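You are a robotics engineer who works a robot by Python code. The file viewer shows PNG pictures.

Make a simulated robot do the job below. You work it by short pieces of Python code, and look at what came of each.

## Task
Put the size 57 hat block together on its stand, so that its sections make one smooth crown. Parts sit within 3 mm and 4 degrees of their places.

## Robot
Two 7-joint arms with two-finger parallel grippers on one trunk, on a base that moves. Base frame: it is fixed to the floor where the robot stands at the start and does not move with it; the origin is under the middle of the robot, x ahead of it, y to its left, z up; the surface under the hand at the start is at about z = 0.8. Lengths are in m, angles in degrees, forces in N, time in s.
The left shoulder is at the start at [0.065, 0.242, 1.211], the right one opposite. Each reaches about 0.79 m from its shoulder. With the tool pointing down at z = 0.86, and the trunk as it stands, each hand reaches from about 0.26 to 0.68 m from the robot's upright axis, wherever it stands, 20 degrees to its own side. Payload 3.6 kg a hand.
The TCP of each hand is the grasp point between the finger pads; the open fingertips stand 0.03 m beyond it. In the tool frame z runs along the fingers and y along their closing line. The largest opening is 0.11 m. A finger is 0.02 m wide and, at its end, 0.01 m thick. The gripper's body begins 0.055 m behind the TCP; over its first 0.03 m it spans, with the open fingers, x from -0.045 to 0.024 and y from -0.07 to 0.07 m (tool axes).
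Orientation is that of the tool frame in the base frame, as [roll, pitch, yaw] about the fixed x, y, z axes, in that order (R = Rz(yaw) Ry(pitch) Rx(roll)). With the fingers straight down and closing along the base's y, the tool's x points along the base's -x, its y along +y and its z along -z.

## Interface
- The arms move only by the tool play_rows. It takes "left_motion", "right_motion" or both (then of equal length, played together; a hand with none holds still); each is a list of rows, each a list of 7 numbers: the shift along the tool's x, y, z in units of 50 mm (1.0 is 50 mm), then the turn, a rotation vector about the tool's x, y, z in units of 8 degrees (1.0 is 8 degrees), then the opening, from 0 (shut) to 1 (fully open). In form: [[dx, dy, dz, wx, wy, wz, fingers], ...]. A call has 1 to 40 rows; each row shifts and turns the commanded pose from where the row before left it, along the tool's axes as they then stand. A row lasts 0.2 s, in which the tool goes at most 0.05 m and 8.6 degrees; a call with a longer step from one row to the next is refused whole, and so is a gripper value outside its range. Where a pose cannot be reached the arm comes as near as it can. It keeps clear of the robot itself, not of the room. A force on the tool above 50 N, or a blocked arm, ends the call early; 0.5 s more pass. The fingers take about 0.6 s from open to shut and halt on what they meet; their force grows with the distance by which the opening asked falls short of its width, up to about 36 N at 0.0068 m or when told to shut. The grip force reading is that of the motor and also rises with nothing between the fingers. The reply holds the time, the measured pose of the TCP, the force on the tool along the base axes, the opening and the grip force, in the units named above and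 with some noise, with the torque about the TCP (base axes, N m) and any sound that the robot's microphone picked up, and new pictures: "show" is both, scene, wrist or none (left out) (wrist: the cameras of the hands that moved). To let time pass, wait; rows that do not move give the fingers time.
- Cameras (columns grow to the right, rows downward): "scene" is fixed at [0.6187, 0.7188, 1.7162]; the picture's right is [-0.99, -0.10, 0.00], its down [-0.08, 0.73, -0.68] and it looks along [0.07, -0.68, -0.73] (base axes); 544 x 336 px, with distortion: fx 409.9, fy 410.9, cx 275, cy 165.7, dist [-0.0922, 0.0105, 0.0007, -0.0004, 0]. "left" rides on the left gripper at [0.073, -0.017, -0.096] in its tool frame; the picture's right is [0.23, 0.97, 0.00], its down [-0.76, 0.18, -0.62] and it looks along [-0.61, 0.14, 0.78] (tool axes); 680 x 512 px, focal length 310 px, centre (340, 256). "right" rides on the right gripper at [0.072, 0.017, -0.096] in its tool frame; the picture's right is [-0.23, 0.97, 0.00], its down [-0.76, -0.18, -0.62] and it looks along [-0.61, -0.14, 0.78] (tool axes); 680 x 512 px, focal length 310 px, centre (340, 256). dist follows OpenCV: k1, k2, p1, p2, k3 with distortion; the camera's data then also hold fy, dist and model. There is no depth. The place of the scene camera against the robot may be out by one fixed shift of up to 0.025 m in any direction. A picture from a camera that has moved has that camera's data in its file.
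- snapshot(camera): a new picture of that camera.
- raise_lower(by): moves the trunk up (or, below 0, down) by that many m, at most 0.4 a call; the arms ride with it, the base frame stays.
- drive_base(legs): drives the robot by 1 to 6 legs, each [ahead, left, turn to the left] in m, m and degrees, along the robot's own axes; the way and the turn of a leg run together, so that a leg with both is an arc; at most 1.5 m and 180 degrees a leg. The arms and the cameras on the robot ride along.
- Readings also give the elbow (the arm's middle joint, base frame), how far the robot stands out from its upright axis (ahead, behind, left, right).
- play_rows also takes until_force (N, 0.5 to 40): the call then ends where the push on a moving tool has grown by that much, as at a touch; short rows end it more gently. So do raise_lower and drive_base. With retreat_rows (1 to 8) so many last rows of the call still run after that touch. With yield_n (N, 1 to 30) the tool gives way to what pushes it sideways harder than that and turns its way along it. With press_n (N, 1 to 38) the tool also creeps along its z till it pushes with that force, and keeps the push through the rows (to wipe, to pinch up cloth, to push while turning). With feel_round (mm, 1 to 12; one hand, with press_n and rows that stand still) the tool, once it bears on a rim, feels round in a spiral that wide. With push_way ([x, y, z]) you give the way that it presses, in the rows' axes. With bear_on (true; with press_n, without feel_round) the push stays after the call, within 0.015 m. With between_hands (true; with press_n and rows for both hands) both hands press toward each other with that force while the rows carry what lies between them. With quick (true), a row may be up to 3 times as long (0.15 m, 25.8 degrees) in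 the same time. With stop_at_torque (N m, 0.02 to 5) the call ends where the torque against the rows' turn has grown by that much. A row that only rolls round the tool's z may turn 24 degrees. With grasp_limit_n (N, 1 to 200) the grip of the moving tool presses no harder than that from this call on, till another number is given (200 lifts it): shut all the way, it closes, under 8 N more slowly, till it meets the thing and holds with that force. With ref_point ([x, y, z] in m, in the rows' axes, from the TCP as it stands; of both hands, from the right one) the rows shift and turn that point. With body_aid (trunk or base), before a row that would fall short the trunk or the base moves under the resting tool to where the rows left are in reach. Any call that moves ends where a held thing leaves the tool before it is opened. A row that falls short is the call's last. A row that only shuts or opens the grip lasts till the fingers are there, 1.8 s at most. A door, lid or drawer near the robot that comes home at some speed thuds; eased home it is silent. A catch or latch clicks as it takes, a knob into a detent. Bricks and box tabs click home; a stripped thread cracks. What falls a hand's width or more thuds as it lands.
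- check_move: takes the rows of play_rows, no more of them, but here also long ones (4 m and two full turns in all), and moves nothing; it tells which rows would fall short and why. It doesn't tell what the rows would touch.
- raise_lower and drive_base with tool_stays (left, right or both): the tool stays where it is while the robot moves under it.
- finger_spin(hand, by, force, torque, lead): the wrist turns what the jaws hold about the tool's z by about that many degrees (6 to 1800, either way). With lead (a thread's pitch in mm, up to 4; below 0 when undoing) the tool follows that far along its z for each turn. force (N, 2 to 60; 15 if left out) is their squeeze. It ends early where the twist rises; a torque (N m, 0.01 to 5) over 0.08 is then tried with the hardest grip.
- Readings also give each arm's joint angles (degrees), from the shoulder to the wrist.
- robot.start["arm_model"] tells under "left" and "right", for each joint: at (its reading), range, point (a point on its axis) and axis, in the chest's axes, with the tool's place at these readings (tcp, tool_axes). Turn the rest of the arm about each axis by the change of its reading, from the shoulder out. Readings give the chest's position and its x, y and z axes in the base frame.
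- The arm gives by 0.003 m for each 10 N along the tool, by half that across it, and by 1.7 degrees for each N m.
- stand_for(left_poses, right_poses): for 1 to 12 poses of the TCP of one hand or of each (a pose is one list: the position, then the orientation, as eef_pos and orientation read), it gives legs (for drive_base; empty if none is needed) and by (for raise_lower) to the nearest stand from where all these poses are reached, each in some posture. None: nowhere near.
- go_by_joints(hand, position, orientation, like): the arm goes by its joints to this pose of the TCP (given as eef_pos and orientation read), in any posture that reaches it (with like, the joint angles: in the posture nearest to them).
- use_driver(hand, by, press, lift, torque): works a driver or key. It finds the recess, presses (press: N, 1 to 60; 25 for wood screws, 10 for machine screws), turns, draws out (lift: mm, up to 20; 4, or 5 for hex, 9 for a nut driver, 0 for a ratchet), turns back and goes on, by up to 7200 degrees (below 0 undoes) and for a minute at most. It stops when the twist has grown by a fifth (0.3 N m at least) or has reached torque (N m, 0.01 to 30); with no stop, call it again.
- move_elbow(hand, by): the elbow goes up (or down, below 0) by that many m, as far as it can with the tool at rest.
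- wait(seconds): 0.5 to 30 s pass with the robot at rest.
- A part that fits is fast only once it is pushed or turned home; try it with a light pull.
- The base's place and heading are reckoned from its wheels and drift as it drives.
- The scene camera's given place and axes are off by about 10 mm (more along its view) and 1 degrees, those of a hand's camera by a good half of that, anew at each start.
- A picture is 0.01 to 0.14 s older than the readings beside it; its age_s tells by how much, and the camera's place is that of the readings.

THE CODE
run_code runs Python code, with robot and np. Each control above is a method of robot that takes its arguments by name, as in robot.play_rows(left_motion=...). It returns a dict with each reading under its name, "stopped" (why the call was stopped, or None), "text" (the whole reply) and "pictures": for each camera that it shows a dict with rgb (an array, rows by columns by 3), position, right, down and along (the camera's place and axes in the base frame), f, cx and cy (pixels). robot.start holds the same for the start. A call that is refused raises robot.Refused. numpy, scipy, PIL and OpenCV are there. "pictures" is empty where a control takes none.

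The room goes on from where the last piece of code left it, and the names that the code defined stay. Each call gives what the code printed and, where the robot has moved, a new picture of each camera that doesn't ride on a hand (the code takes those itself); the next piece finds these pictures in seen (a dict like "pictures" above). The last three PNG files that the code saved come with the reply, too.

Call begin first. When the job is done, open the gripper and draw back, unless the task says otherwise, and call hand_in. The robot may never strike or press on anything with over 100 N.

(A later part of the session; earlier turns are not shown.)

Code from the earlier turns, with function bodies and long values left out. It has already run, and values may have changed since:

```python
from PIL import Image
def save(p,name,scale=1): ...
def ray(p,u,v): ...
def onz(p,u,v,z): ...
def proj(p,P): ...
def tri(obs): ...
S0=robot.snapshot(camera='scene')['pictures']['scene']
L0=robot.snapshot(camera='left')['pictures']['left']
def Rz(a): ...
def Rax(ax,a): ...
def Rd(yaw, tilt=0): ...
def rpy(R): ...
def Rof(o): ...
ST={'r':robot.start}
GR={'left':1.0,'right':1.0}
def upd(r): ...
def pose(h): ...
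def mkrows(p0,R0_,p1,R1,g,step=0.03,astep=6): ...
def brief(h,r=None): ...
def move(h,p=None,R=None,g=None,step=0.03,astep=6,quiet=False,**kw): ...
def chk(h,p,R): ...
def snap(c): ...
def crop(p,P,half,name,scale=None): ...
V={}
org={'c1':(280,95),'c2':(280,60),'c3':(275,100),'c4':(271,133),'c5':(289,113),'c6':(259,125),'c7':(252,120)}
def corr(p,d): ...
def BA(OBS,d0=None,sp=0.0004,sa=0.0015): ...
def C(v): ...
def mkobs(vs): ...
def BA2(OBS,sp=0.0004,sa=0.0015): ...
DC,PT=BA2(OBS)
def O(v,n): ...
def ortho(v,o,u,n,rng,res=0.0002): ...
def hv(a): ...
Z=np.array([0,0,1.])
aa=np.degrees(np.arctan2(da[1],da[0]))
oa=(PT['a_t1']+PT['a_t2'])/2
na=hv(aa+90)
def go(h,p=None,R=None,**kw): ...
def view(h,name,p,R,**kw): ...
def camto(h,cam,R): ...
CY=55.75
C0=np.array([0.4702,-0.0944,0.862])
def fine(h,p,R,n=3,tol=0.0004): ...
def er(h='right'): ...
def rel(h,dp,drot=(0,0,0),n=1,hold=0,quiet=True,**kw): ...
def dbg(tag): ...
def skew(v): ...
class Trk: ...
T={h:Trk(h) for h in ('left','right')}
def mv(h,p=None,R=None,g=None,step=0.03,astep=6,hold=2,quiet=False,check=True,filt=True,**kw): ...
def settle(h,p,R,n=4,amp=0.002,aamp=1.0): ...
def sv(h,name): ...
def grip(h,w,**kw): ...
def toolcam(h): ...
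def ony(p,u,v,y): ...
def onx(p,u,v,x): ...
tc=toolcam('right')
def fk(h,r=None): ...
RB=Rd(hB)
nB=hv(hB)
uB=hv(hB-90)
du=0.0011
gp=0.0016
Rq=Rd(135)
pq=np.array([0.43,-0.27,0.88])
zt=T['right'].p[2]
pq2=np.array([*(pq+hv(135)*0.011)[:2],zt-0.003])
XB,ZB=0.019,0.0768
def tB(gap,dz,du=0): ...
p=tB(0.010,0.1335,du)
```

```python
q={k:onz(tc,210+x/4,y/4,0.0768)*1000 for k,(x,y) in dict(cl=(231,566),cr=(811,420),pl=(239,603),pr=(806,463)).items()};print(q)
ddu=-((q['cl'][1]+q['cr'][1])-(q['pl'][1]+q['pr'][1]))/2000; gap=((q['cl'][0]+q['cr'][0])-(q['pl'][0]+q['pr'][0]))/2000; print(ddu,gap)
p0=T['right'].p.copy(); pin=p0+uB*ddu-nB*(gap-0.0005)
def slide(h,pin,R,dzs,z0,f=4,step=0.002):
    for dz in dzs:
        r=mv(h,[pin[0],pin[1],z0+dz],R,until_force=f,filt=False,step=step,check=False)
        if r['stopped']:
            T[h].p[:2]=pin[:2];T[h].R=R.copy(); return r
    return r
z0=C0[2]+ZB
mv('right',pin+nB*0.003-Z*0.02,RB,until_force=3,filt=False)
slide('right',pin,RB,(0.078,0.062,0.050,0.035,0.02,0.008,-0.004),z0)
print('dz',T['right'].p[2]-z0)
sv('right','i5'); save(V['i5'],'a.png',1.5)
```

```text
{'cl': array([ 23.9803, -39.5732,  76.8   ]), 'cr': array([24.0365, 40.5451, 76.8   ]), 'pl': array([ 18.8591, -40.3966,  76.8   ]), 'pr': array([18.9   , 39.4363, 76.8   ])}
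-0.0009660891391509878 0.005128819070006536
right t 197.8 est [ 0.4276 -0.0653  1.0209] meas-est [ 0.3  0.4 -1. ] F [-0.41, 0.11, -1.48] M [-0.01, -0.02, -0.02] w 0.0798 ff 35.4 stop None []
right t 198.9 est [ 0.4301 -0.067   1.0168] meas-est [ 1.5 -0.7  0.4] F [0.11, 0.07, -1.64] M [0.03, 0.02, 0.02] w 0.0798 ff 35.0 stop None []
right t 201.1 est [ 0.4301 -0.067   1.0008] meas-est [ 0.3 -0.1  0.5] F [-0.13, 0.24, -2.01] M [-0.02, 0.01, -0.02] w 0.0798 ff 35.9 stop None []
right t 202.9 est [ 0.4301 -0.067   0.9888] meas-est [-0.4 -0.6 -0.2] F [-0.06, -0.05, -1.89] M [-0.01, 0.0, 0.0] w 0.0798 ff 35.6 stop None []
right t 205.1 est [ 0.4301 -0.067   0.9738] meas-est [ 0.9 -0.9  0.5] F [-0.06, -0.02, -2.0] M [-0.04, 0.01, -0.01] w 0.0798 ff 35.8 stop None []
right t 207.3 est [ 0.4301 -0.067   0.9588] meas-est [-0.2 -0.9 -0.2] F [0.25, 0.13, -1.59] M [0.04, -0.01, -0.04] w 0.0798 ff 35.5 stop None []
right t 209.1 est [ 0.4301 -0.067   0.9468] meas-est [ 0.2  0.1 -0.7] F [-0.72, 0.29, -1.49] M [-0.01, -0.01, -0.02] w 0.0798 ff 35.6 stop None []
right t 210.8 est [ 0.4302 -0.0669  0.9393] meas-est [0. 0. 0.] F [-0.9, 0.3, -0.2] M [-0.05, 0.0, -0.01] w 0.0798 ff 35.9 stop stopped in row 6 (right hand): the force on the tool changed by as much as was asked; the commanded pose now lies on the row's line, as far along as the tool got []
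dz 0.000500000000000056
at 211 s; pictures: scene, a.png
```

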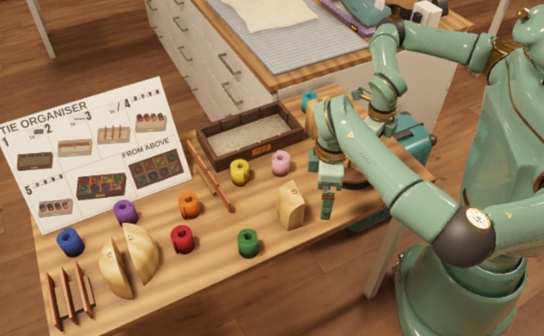

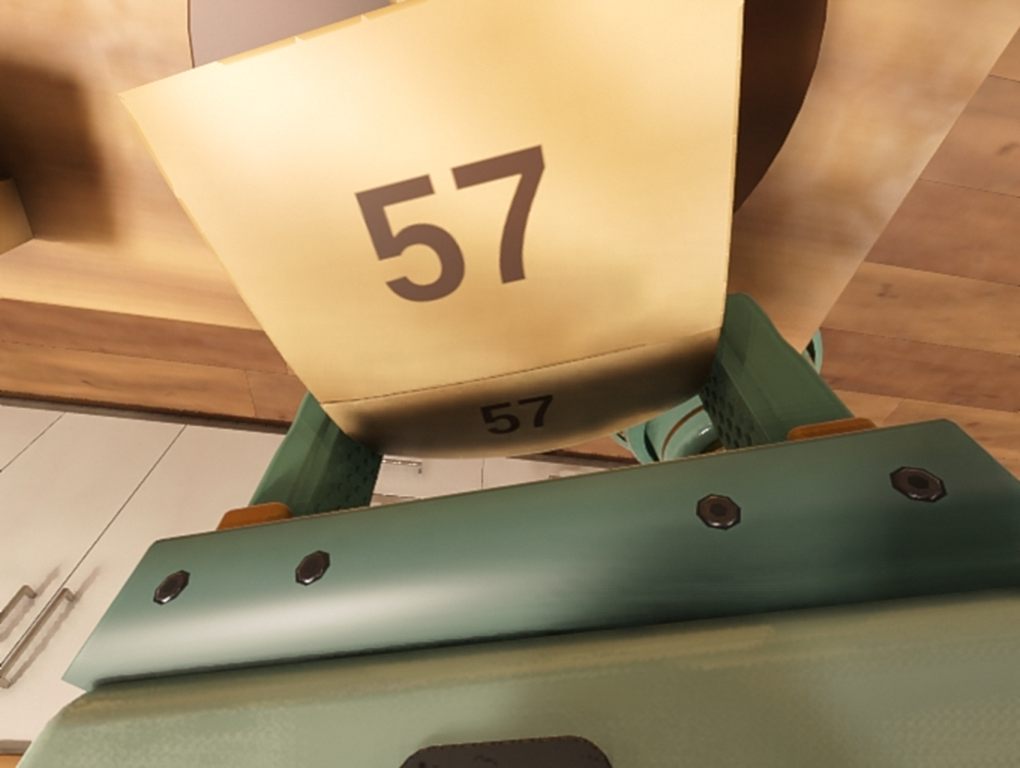

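```python
grip('right',0.092)
mv('right',T['right'].p+Z*0.13,RB,step=0.02,until_force=5)
mv('right',[0.40,-0.33,1.07],Rd(60))
hT=CY-90; RT=Rd(hT); nT=hv(hT); uT=hv(hT-90)
def tT(gap,dz,du=0): return C0+nT*(0.0281+XB+gap)+uT*du+Z*(ZB+dz)
Ra=Rd(aa+90); pga=oa+na*0.019+Z*0.078
def chkpath(h,wps):
    p,R=T[h].p,T[h].R; rows=[]
    for q,Q in wps:
        rows+=mkrows(p,R,np.array(q,float),Q,GR[h],0.08,20); p,R=np.array(q,float),Q; print(len(rows),end=' ')
    return robot.check_move(**{h+'_motion':rows})['text']
print(chkpath('left',[(pga+Z*0.08,Ra),(pga,Ra),(pga+Z*0.17,Ra),(tT(0.01,0.12),RT),(tT(0,0),RT),(tT(0,0.12),RT)]))
print(ST['r']['left_joint angles'])
```

```text
right t 211.8 pos [0.4305, -0.0669, 0.9393] ori [-179.9, 0.1, -34.3] F [1.2, 1.4, -1.0] M [-0.02, 0.02, 0.0] w 0.0918 ff 0.1 stop None
right t 217.5 est [ 0.4309 -0.0676  1.0692] meas-est [ 0.5 -0.4 -0. ] F [-0.19, 0.03, 0.21] M [-0.01, 0.0, 0.0] w 0.0918 ff 0.0 stop None []
right t 221.2 est [ 0.3999 -0.3303  1.0709] meas-est [-0.2 -0.2  0.4] F [0.04, -0.68, 0.32] M [0.01, -0.01, 0.03] w 0.0918 ff 0.1 stop None []
2 3 6 10 12 14 every row is in reach
[116.7, 30.7, -95.0, 85.7, 140.1, -114.9, 92.7]
at 221 s; pictures: scene
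```

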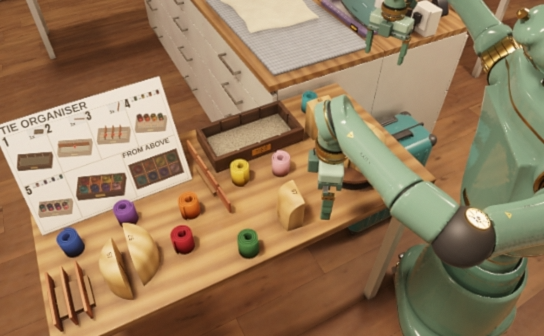

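```python
T['left'].reset()
mv('left',pga+Z*0.09,Ra,g=0.094/0.11)
settle('left',pga+Z*0.09,Ra,4)
mv('left',pga+Z*0.058,Ra)
sv('left','a7'); save(V['a7'],'a.png',1.5)
print(proj(C('a7'),[PT['a_t1'],PT['a_t2']])*1.5)
```

```text
left t 222.8 est [0.636  0.0891 0.9683] meas-est [-0.1  0.2  0.3] F [0.61, -0.31, -0.65] M [0.01, 0.01, 0.01] w 0.0941 ff 0.0 stop None []
settled (array([0.31, 0.31, 0.31]), array([0.08, 0.08, 0.08]))
left t 227.4 est [0.6358 0.0885 0.9362] meas-est [-0.5 -0.5  1.5] F [0.13, -0.26, 0.13] M [0.0, 0.0, 0.0] w 0.0941 ff 0.1 stop None []
[[639.3136 289.0208]
 [377.346  233.0969]]
at 227 s; pictures: scene, a.png
```

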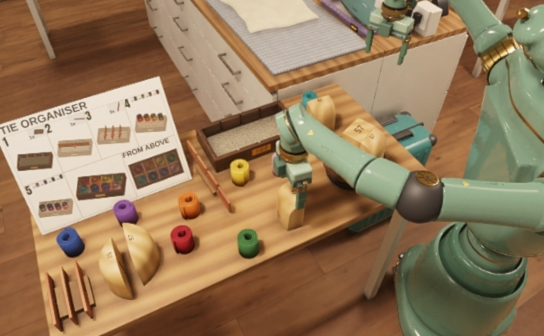

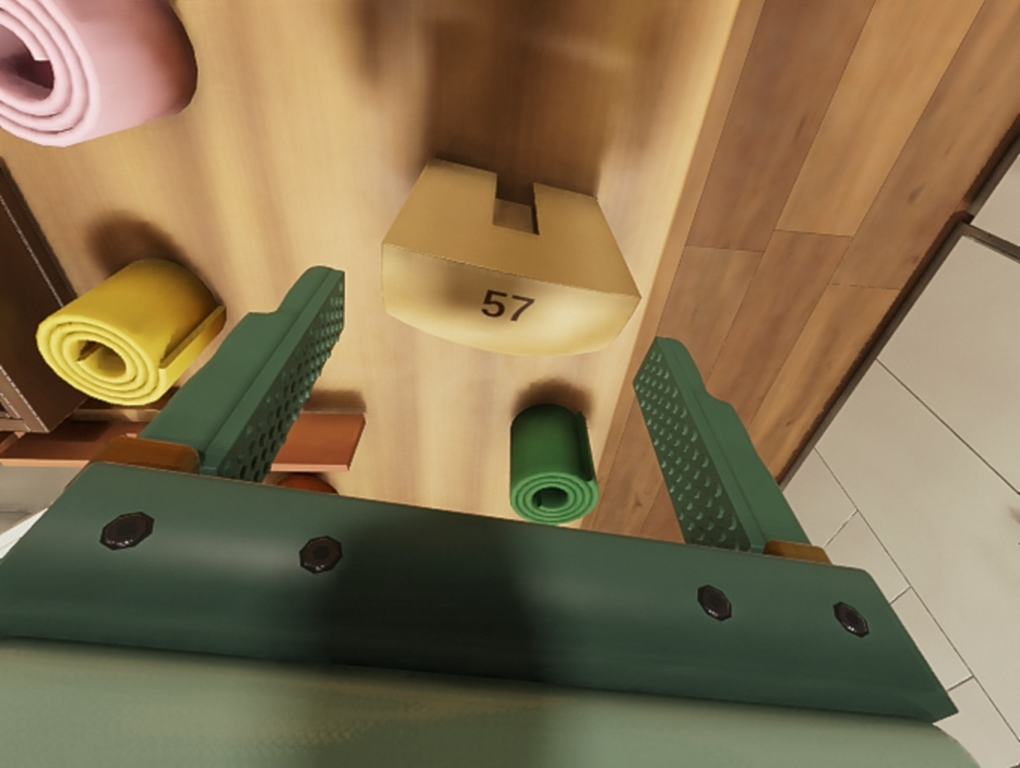

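```python
t1=onz(C('a7'),641/1.5,296/1.5,0.9028);t2=onz(C('a7'),382/1.5,243/1.5,0.9035);print(t1,t2,np.linalg.norm(t1-t2))
b1=onz(C('a7'),596/1.5,196/1.5,0.801);b2=onz(C('a7'),433/1.5,158/1.5,0.801);print(b1,b2)
d=t2-t1;aa2=np.degrees(np.arctan2(d[1],d[0]));print(aa2,aa)
oa2=(t1+t2)/2;oa2[2]=0.8
aa2=(aa+aa2)/2;Ra=Rd(aa2+90);pga=oa2+hv(aa2+90)*0.019+Z*0.078
mv('left',pga+Z*0.056,Ra)
mv('left',pga+Z*0.025,Ra,until_force=3)
mv('left',pga,Ra,until_force=3)
grip('left',0.079); grip('left',0.066)
sv('left','a8')
mv('left',pga+Z*0.02,Ra,step=0.01)
sv('left','a9'); crop(V['a9'],(335,195),135,'a.png',4)
print(np.abs(V['a8']['rgb'][150:250,280:400].astype(int)-V['a9']['rgb'][150:250,280:400]).mean())
```

```text
[0.6028 0.1179 0.9028] [0.6368 0.0469 0.9035] 0.07875257690634835
[0.6021 0.1188 0.801 ] [0.6362 0.0482 0.801 ]
-64.3963872894286 -64.68258263224915
left t 228.3 est [0.6369 0.0906 0.934 ] meas-est [-0.2  0.3  0.3] F [0.16, -0.12, -0.22] M [-0.03, 0.0, -0.01] w 0.0941 ff 0.1 stop None []
left t 230.1 est [0.637  0.0907 0.9031] meas-est [0.5 0.6 0.4] F [-0.06, 0.01, -0.43] M [0.0, 0.02, -0.02] w 0.0941 ff 0.1 stop None []
left t 231.7 est [0.6369 0.0905 0.8781] meas-est [-0.4 -0.6  0.9] F [0.06, -0.43, 0.06] M [0.01, -0.01, -0.02] w 0.0941 ff 0.1 stop None []
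left t 232.7 pos [0.6369, 0.0899, 0.8787] ori [-180.0, 0.0, -154.7] F [0.2, -0.6, 0.8] M [0.03, 0.01, 0.01] w 0.0799 ff 3.0 stop None
left t 233.7 pos [0.6373, 0.0908, 0.8774] ori [179.9, 0.0, -154.7] F [0.4, 0.0, -0.2] M [0.03, 0.01, -0.02] w 0.0796 ff 34.9 stop None
left t 234.5 est [0.637  0.0906 0.8981] meas-est [-0.1 -0.   0.4] F [-0.16, 0.42, -1.53] M [-0.01, 0.03, -0.02] w 0.0796 ff 35.0 stop None []
a.png origin 200 60 scale 4
5.291333333333333
at 235 s; pictures: scene, a.png
```

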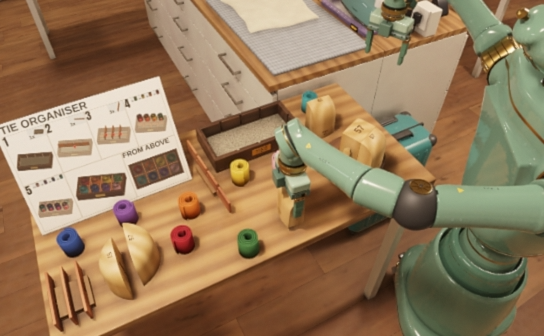

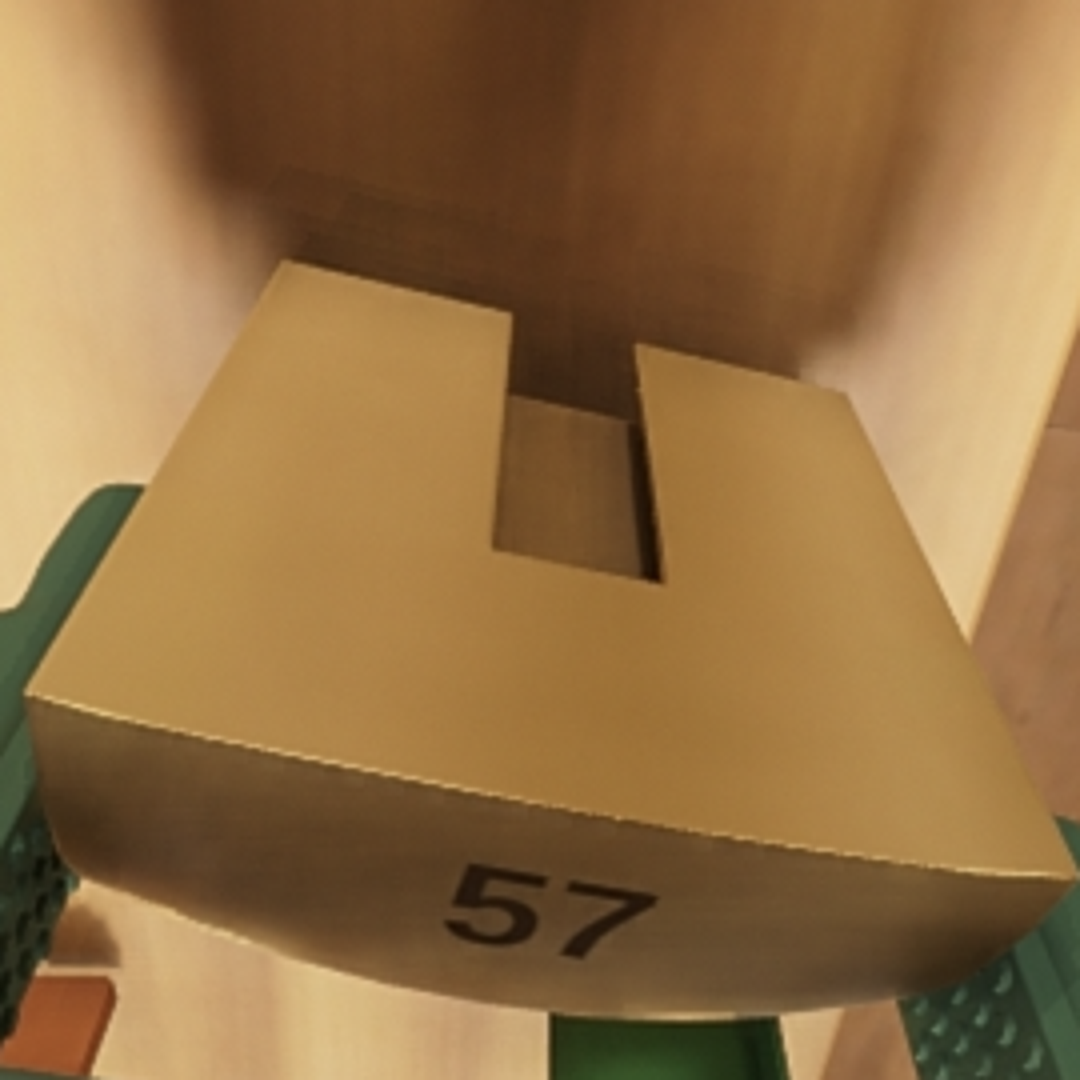

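```python
tl_=toolcam('left')
for k,(x,y) in dict(bl=(283,259),br=(846,394),tl=(25,693),tr=(1078,876),s1=(513,314),s2=(636,343),s3=(492,549),s4=(663,584)).items():
    print(k,onx(tl_,200+x/4,60+y/4,0.019)*1000,onx(tl_,200+x/4,60+y/4,0.018)*1000)
mv('left',[pga[0],pga[1],1.06],Ra,step=0.02)
p=tT(0.010,0.121); mv('left',p,RT,step=0.02)
settle('left',p,RT,4)
mv('left',tT(0.006,0.102),RT,step=0.015,until_force=3)
sv('left','j1'); crop(V['j1'],(345,125),125,'a.png',4)
print(ST['r']['left_joint angles'])
```

```text
bl [ 19.     -39.3333  79.0621] [ 18.     -39.7924  82.2331]
br [19.     40.7369 76.983 ] [18.     41.7279 80.1163]
tl [ 19.     -39.1516 -24.8263] [ 18.     -39.6073 -23.5367]
tr [ 19.      40.3961 -24.3144] [ 18.      41.3809 -23.0154]
s1 [19.     -7.6922 78.3036] [18.     -7.5782 81.4609]
s2 [19.      9.8385 78.0583] [18.     10.27   81.2111]
s3 [19.     -7.7572  9.5901] [18.     -7.6444 11.503 ]
s4 [19.      8.9934  9.5539] [18.      9.4095 11.4661]
left t 236.9 est [0.6371 0.0908 1.0601] meas-est [0.4 0.4 0.4] F [0.06, 0.76, -1.59] M [0.01, 0.0, 0.01] w 0.0796 ff 35.0 stop None []
left t 240.1 est [ 0.5172 -0.127   1.0588] meas-est [-0.1 -0.6 -0.9] F [0.01, -0.09, -1.73] M [0.0, 0.02, -0.01] w 0.0796 ff 35.4 stop None []
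settled (array([0.31, 0.3 , 0.31]), array([0.07, 0.07, 0.07]))
left t 245.8 est [ 0.5141 -0.1243  1.0409] meas-est [ 0.1 -0.   0.4] F [-0.25, 0.17, -2.08] M [0.02, 0.04, 0.02] w 0.0796 ff 34.7 stop None []
a.png origin 220 0 scale 4
[115.2, -15.4, -85.2, 51.7, 141.0, -121.8, 76.1]
at 246 s; pictures: scene, a.png
```

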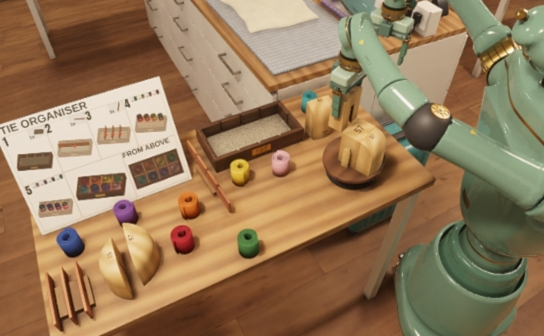

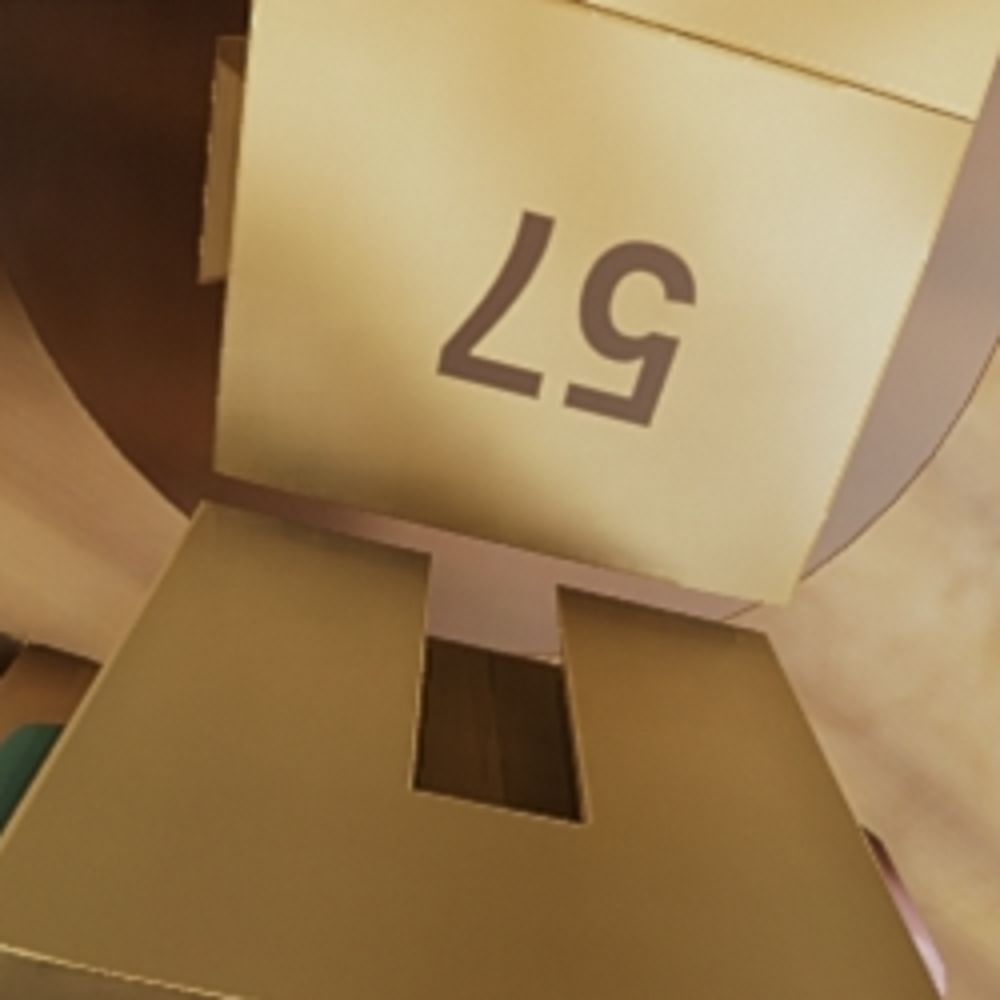

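```python
q={k:onz(tl_,220+x/4,y/4,0.0775)*1000 for k,(x,y) in dict(cl=(215,470),cr=(786,606),pl=(203,499),pr=(766,634)).items()};print(q)
ddu=-((q['cl'][1]+q['cr'][1])-(q['pl'][1]+q['pr'][1]))/2000; gap=((q['cl'][0]+q['cr'][0])-(q['pl'][0]+q['pr'][0]))/2000; print(ddu,gap)
p0=T['left'].p.copy(); pin=p0+uT*ddu-nT*(gap-0.0005)
z0=C0[2]+0.077
mv('left',pin+nT*0.003-Z*0.02,RT,until_force=3,filt=False)
slide('left',pin,RT,(0.078,0.062,0.050,0.035,0.02,0.008,-0.004),z0)
print('dz',T['left'].p[2]-z0)
sv('left','j2'); save(V['j2'],'a.png',1.5)
```

```text
{'cl': array([ 23.5134, -37.887 ,  77.5   ]), 'cr': array([23.2586, 42.19  , 77.5   ]), 'pl': array([ 19.4926, -39.1072,  77.5   ]), 'pr': array([18.835 , 40.9004, 77.5   ])}
-0.0012548729998818225 0.004222167149125262
left t 247.1 est [ 0.5142 -0.1228  1.0209] meas-est [-0.2 -2.   0.2] F [-0.1, 0.41, -1.47] M [0.04, -0.01, -0.03] w 0.0796 ff 34.8 stop None []
left t 248.3 est [ 0.5117 -0.1212  1.017 ] meas-est [-1.1 -0.2  1.7] F [0.17, 0.17, -1.56] M [0.01, 0.0, -0.02] w 0.0796 ff 35.1 stop None []
left t 250.6 est [ 0.5117 -0.1212  1.001 ] meas-est [0.5 0.2 0.6] F [0.4, -0.14, -2.06] M [-0.01, 0.01, -0.01] w 0.0796 ff 35.3 stop None []
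left t 252.4 est [ 0.5117 -0.1212  0.989 ] meas-est [ 0.8 -0.  -0.1] F [-0.05, -0.33, -1.58] M [0.01, 0.02, 0.01] w 0.0796 ff 34.9 stop None []
left t 254.6 est [ 0.5117 -0.1212  0.974 ] meas-est [ 0.4 -0.3  1.5] F [0.04, 0.28, -2.2] M [-0.01, -0.02, 0.01] w 0.0796 ff 35.0 stop None []
left t 256.8 est [ 0.5117 -0.1212  0.959 ] meas-est [ 1.8 -0.9 -0.8] F [0.11, 0.23, -1.77] M [0.05, 0.02, -0.03] w 0.0796 ff 35.1 stop None []
left t 258.6 est [ 0.5117 -0.1212  0.947 ] meas-est [ 0.3 -0.2  0. ] F [0.27, -0.15, -1.49] M [-0.02, -0.01, 0.01] w 0.0796 ff 34.8 stop None []
left t 260.3 est [ 0.5118 -0.122   0.941 ] meas-est [0. 0. 0.] F [-0.2, 1.5, -1.2] M [0.05, -0.01, -0.02] w 0.0796 ff 34.5 stop stopped in row 6 (left hand): the force on the tool changed by as much as was asked; the commanded pose now lies on the row's line, as far along as the tool got []
dz 0.0020000000000000018
at 260 s; pictures: scene, a.png
```

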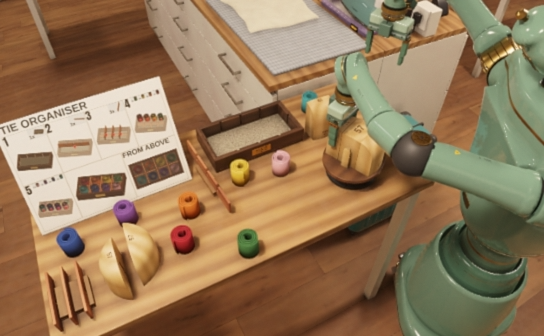

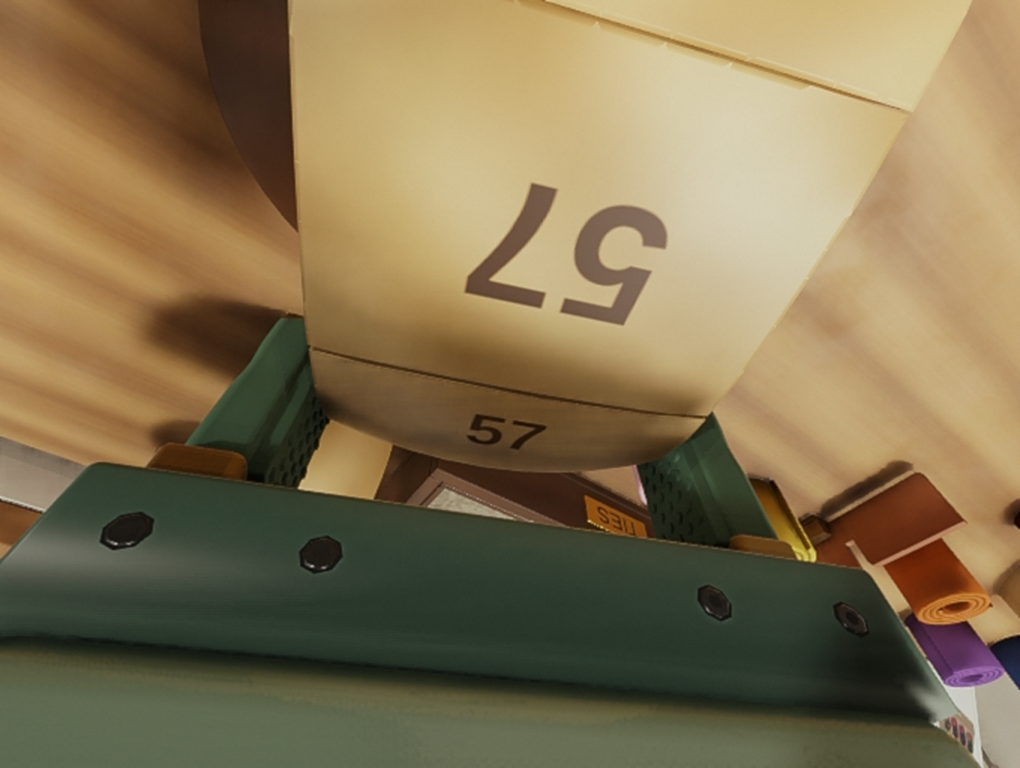

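```python
grip('left',0.092)
mv('left',T['left'].p+Z*0.11,RT,step=0.02,until_force=5)
mv('left',[0.53,0.0,1.06],Rd(-124))
sv('left','k1'); save(V['k1'],'a.png',1.5)
L0['hand']='left'
for u,v in ((880,10),(865,230),(845,435),(825,460),(590,510),(985,690),(550,335)): print((u,v),onz(C(L0),u/1.5,v/1.5,0))
print('leg',onz(S0,1110/3,890/3,0),'other table leg',onz(S0,155/3,172/3,0))
```

```text
left t 261.3 pos [0.5117, -0.1203, 0.9407] ori [-179.8, -0.1, 145.8] F [-0.9, 0.7, 0.6] M [-0.01, -0.05, 0.01] w 0.0916 ff 0.0 stop None
left t 266.3 est [ 0.5117 -0.1212  1.0502] meas-est [-0.1 -0.  -0.8] F [0.15, 0.05, 0.14] M [0.03, 0.0, 0.01] w 0.0916 ff 0.0 stop None []
left t 269.9 est [ 0.5304 -0.0003  1.0597] meas-est [ 0.4 -0.5 -0.1] F [-0.18, 0.16, -0.03] M [-0.02, -0.02, -0.01] w 0.0916 ff 0.0 stop None []
(880, 10) [0.1191 0.928  0.    ]
(865, 230) [0.5555 1.235  0.    ]
(845, 435) [1.2906 1.7248 0.    ]
(825, 460) [1.4371 1.7398 0.    ]
(590, 510) [1.979  0.8931 0.    ]
(985, 690) [ 3.4301  4.5653 -0.    ]
(550, 335) [ 1.1016  0.4486 -0.    ]
leg [ 0.2813 -0.1289  0.    ] other table leg [ 2.6839 -1.8696  0.    ]
at 270 s; pictures: scene, a.png
```

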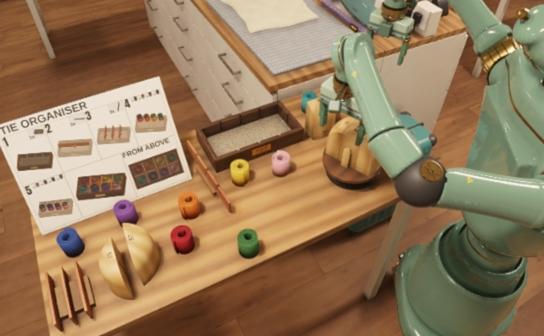

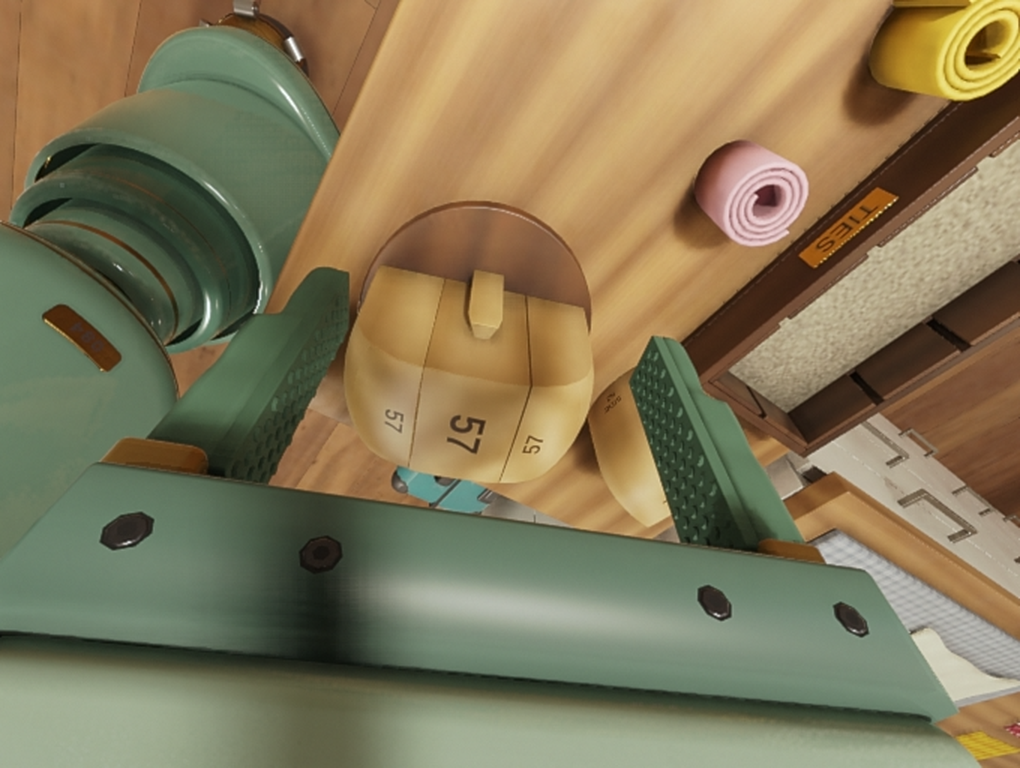

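```python
mv('left',[0.50,0.10,1.07],Rd(-40),g=1.0)
mv('left',[0.44,0.20,1.07],Rd(0))
mv('right',[0.42,-0.22,1.07],Rd(10),g=1.0)
print(ST['r']['text'])
r=upd(robot.drive_base(legs=[[0,0.13,0],[0.40,0.267,0]])); print(r['stopped'],r['robot x, y, heading'],r['stands out'])
```

```text
left t 273.3 est [0.4994 0.0997 1.0699] meas-est [-0.3 -0.3  0.1] F [0.14, 0.35, -0.63] M [0.01, -0.02, -0.02] w 0.1102 ff 0.0 stop None []
left t 275.4 est [0.4399 0.1998 1.0707] meas-est [-0.3 -0.3  0.6] F [-0.41, -0.02, -0.16] M [0.03, -0.01, -0.01] w 0.1102 ff 0.0 stop None []
right t 277.7 est [ 0.4197 -0.2196  1.0704] meas-est [-0.4  0.5  0.5] F [0.47, 0.39, -0.27] M [0.01, 0.01, 0.01] w 0.1098 ff 0.0 stop None []
time: 277.7
left_eef_pos: [0.4397, 0.1992, 1.0713]
left_orientation: [179.7, -0.1, 179.7]
left_contact_force: [0.7, 1.3, 0.0]
left_mean force: [0.26, -0.08, 0.17]
left_moment: [0.01, 0.01, 0.0]
left_width: 0.1102
left_finger_force: 0.1
left_joint angles: [138.5, 46.4, -105.6, 114.1, 152.6, -110.7, 100.2]
left_elbow: [0.2893, 0.4477, 1.2449]
right_eef_pos: [0.4193, -0.2191, 1.0709]
right_orientation: [-179.8, -0.1, -169.9]
right_contact_force: [-0.6, 0.0, -0.1]
right_mean force: [0.47, 0.39, -0.27]
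right_moment: [0.01, 0.01, 0.01]
right_width: 0.1098
right_finger_force: 0.0
right_joint angles: [147.3, 49.8, -114.3, 119.1, 153.0, -105.9, 85.9]
right_elbow: [0.2637, -0.4621, 1.2587]
right joints allow a turn about the tool's z of: [110.0, -290.0]
trunk travel left (down, up): [-0.232, 0.531]
robot x, y, heading: [-0.0006, -0.0012, -0.1]
stands out: [0.496, 0.303, 0.516, 0.534]
chest position: [0.0786, -0.0001, 1.1172]
chest axes: [[0.9761, 0.0, -0.2172], [0.0, 1.0, 0.0002], [0.2172, -0.0002, 0.9761]]
None [0.4047, 0.3966, 0.2] [0.496, 0.308, 0.517, 0.534]
at 285 s; pictures: scene
```

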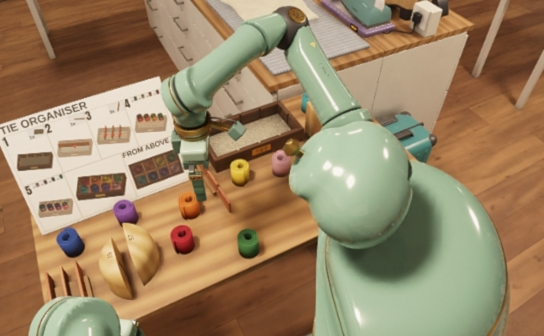

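```python
r=upd(robot.drive_base(legs=[[0,0,-56.5],[0,0.29,0]])); print(r['stopped'],r['robot x, y, heading'],r['stands out'],r['left_eef_pos'],r['left_orientation'])
upd(robot.wait(seconds=0.5))
for h in T: T[h].reset()
sv('left','g2'); save(V['g2'],'a.png',1.5)
```

```text
None [0.6389, 0.5622, -54.7] [0.496, 0.302, 0.515, 0.536] [1.0559, 0.32, 1.0718] [179.8, -0.2, 125.2]
at 290 s; pictures: scene, a.png
```

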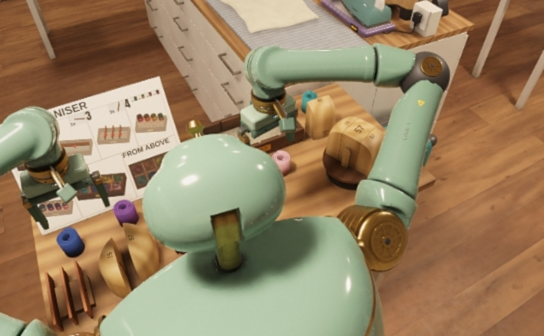

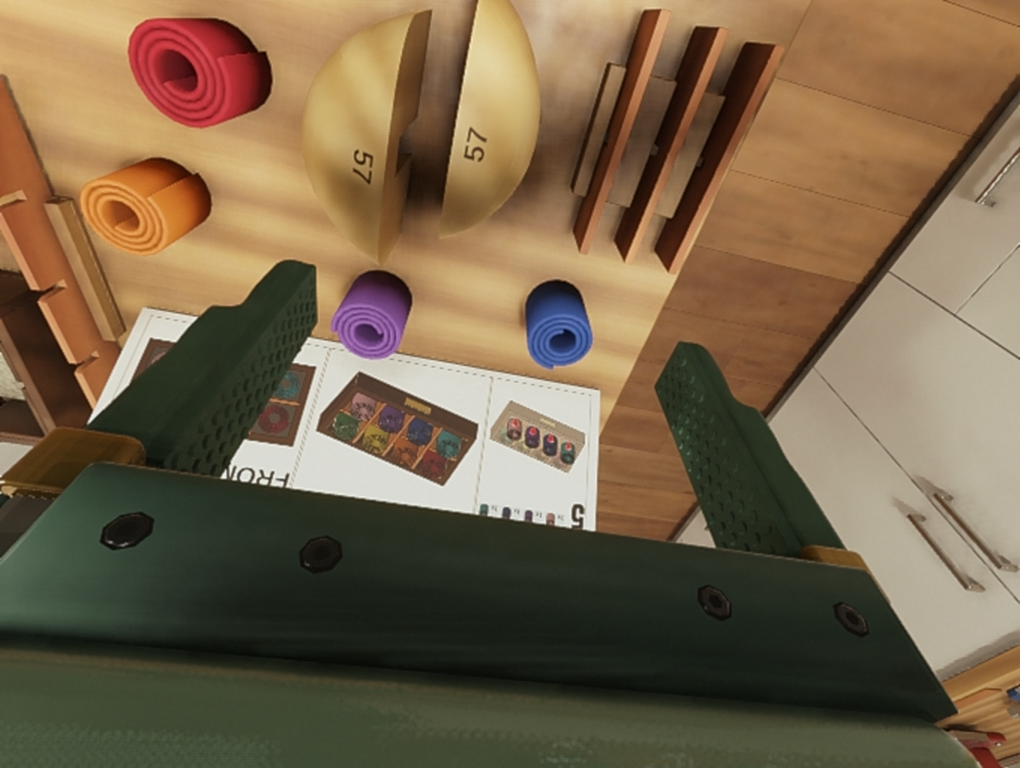

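```python
G0=onz(C('g2'),432/1.5,130/1.5,0.8);print(G0)
def vw(h,name,cam,R):
    mv(h,camto(h,cam,R),R); mv(h,T[h].p+Z*0.001,Rz(0.7)@R,quiet=True,check=False);mv(h,camto(h,cam,R),R,quiet=True,check=False); upd(robot.wait(seconds=0.5)); return sv(h,name)
vw('left','g3',G0+Z*0.32,Rd(-56,-22)); crop(V['g3'],G0+Z*0.06,125,'a.png',4)
vw('left','g4',G0+Z*0.29-hv(34)*0.075,Rd(34,-10)); crop(V['g4'],G0+Z*0.06,125,'b.png',4)
mv('left',G0+Z*0.22,Rd(-56))
vw('left','g5',G0+Z*0.29+hv(34)*0.075,Rd(-146,-10)); crop(V['g5'],G0+Z*0.06,125,'c.png',4)
```

```text
[1.0118 0.2921 0.8   ]
left t 292.1 est [1.0413 0.273  1.0018] meas-est [-0.6  0.5 -1.4] F [0.42, -0.16, 0.03] M [0.02, -0.01, -0.04] w 0.1102 ff 0.1 stop None []
  tracker jump [-0.4  0.2 -2.6] [-0.83 -0.56 -0.9 ]
a.png origin 190 31 scale 4
left t 297.6 est [0.9889 0.2933 0.9817] meas-est [ 0.5 -0.1 -1.1] F [-0.28, 0.09, -0.5] M [0.03, -0.03, -0.01] w 0.1102 ff 0.1 stop None []
b.png origin 185 67 scale 4
left t 303.2 est [1.012  0.2921 1.0198] meas-est [ 0.5 -0.3 -0.5] F [-0.17, -0.08, 0.24] M [0.02, 0.03, -0.02] w 0.1102 ff 0.1 stop None []
left t 307.0 est [1.0351 0.2908 0.9825] meas-est [ 0.1 -0.3 -0.1] F [0.06, -0.35, -0.18] M [0.02, 0.01, 0.0] w 0.1102 ff 0.2 stop None []
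c.png origin 184 66 scale 4
at 309 s; pictures: scene, a.png, b.png, c.png
```

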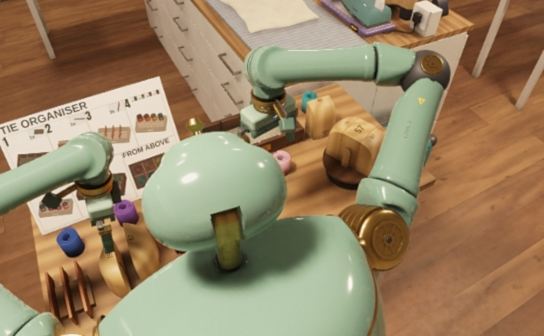

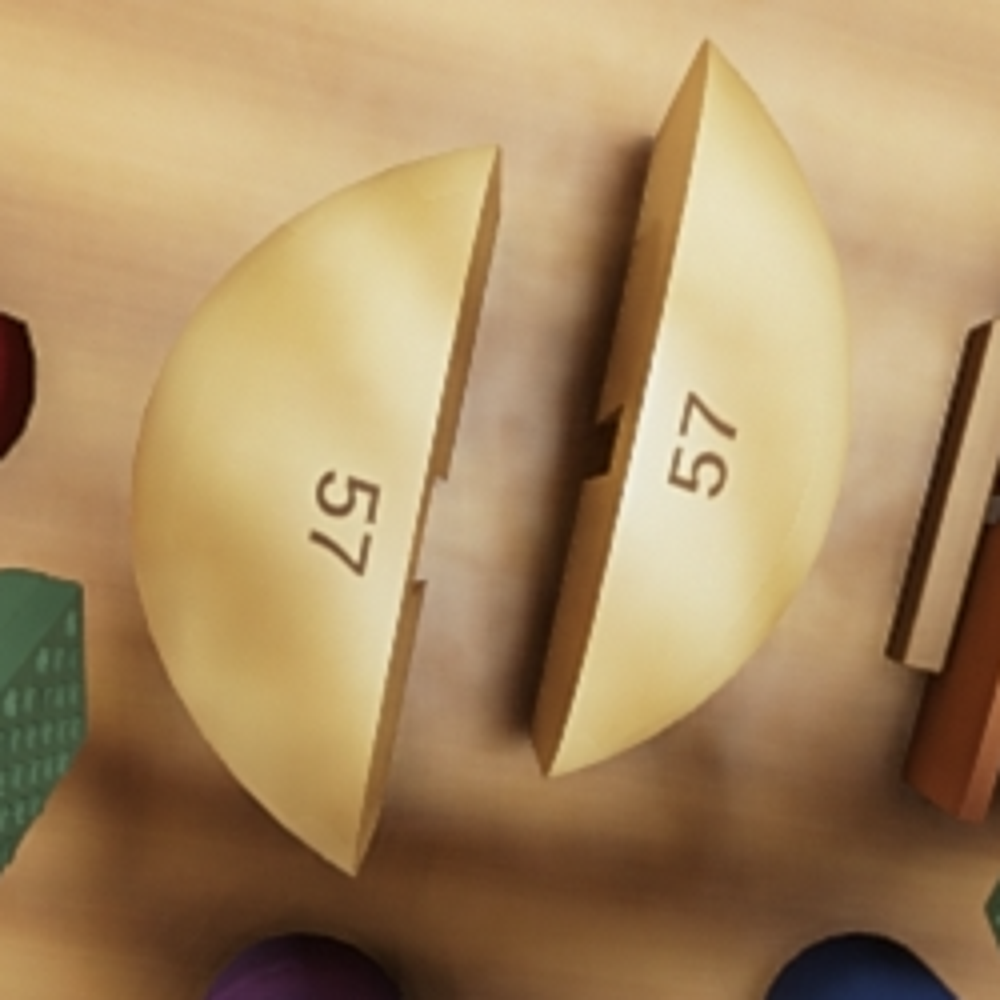

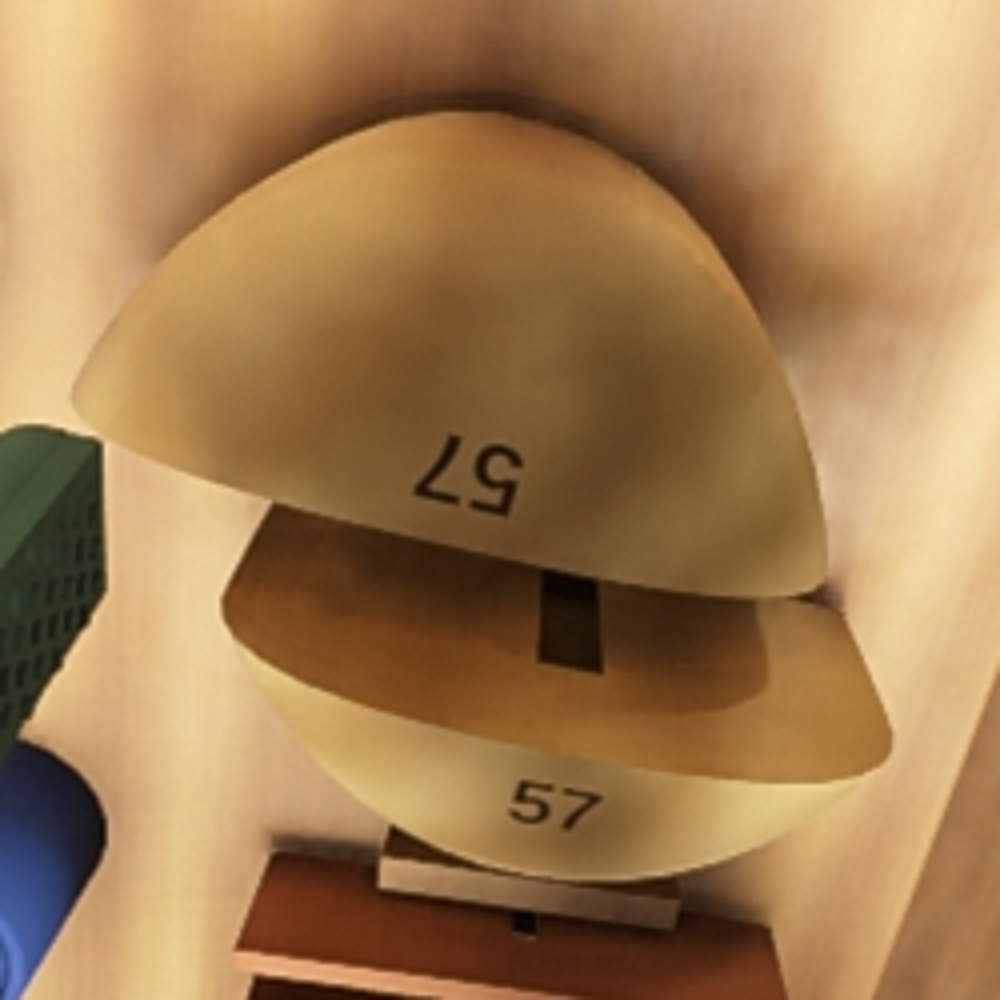

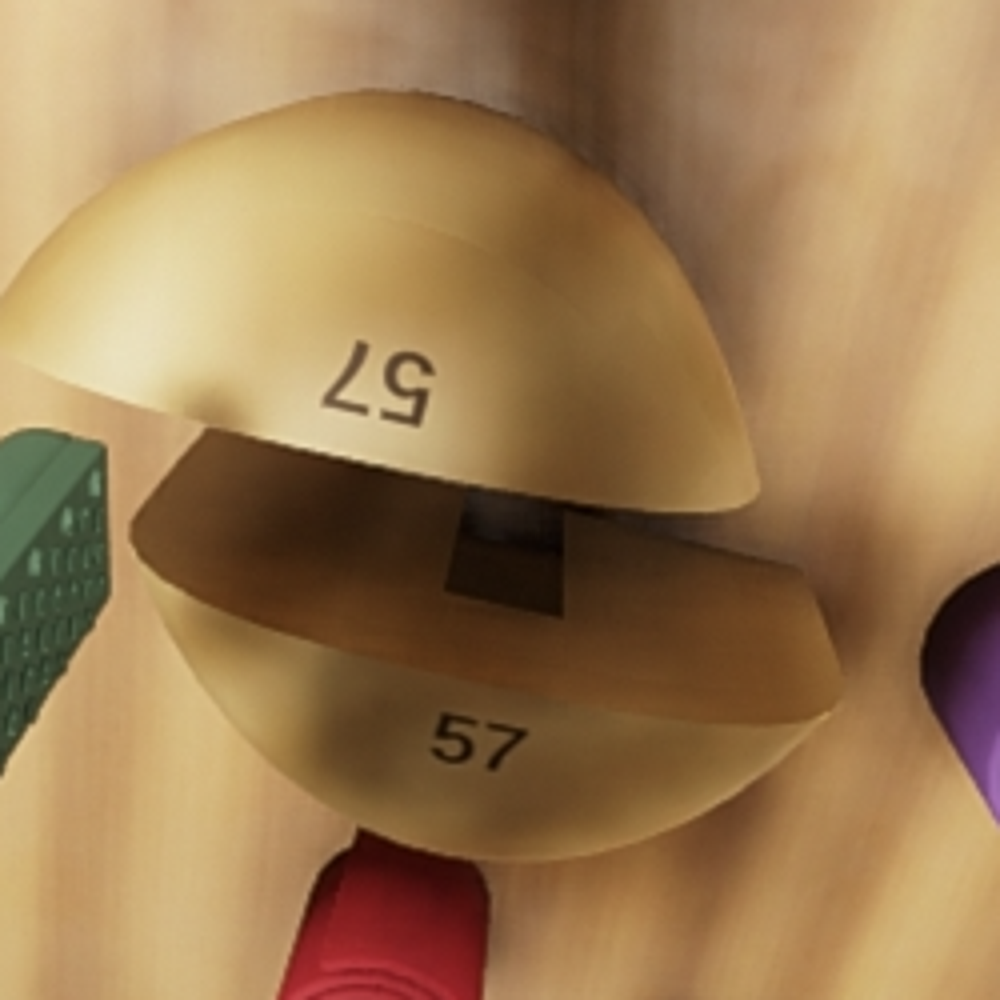

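```python
org.update(g3=(190,31),g4=(185,67),g5=(184,66)); 
def Q(v,x,y,s=4): return (C(v),org[v][0]+x/s,org[v][1]+y/s)
ZT=0.801
print('BACK slot top',tri([Q('g3',622,405),Q('g4',604,674)]),tri([Q('g3',608,472),Q('g4',538,661)]))
print('FRONT slot top',tri([Q('g3',413,586),Q('g5',564,617)]))
Fs=[onz(*Q('g5',444,589),ZT+0.068),onz(*Q('g5',564,617),ZT+0.068)];print('F',Fs,np.linalg.norm(Fs[0]-Fs[1]))
Bs=[onz(*Q('g4',604,674),ZT+0.068),onz(*Q('g4',538,661),ZT+0.068)];print('B',Bs,np.linalg.norm(Bs[0]-Bs[1]))
Fb=[onz(*Q('g3',x,y),ZT) for x,y in ((500,215),(446,480),(426,581),(381,820))];Bb=[onz(*Q('g3',x,y),ZT) for x,y in ((652,140),(597,424),(582,479),(532,733))]
for X in (Fb,Bb):
    d=X[3]-X[0];print(np.array(X),np.linalg.norm(d),np.degrees(np.arctan2(d[1],d[0])),(X[1]+X[2])/2,(X[0]+X[3])/2)
for nm,pts in (('Ftop',((480,225),(422,520),(372,790))),('Btop',((692,130),(629,450),(568,710)))):
    print(nm,np.array([onz(*Q('g3',x,y),ZT+z) for (x,y),z in zip(pts,(0.095,0.105,0.095))]))
print('nose',onz(*Q('g3',135,470),ZT+0.072),onz(*Q('g3',838,500),ZT+0.072))
i=ortho('g3',G0+Z*0.073,hv(34),hv(124),(-.1,.1,-.1,.1),0.0002);Image.fromarray(i).save('a.png')
```

```text
BACK slot top (array([1.0141, 0.3252, 0.8754]), [0.0009, 0.0009]) (array([1.021 , 0.315 , 0.8752]), [0.0004, 0.0004])
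FRONT slot top (array([1.011 , 0.2724, 0.8716]), [0.0013, 0.0013])
F [array([0.9989, 0.2903, 0.869 ]), array([1.011 , 0.2706, 0.869 ])] 0.023134320402687408
B [array([1.0155, 0.3282, 0.869 ]), array([1.0227, 0.3172, 0.869 ])] 0.013155133656856343
[[0.9668 0.3419 0.801 ]
 [0.9982 0.2916 0.801 ]
 [1.0112 0.2711 0.801 ]
 [1.0448 0.2192 0.801 ]] 0.14536839558179596 -57.57422707513764 [1.0047 0.2814 0.801 ] [1.0058 0.2805 0.801 ]
[[0.9796 0.378  0.801 ]
 [1.0144 0.3269 0.801 ]
 [1.0209 0.3155 0.801 ]
 [1.0563 0.2631 0.801 ]] 0.13816457642425695 -56.27050222687591 [1.0176 0.3212 0.801 ] [1.0179 0.3205 0.801 ]
Ftop [[0.9791 0.3238 0.896 ]
 [1.0043 0.2848 0.906 ]
 [1.03   0.2441 0.896 ]]
Btop [[0.9925 0.3582 0.896 ]
 [1.0199 0.3167 0.906 ]
 [1.0446 0.2795 0.896 ]]
nose [0.961  0.2524 0.873 ] [1.0558 0.3434 0.873 ]
at 309 s; pictures: a.png
```

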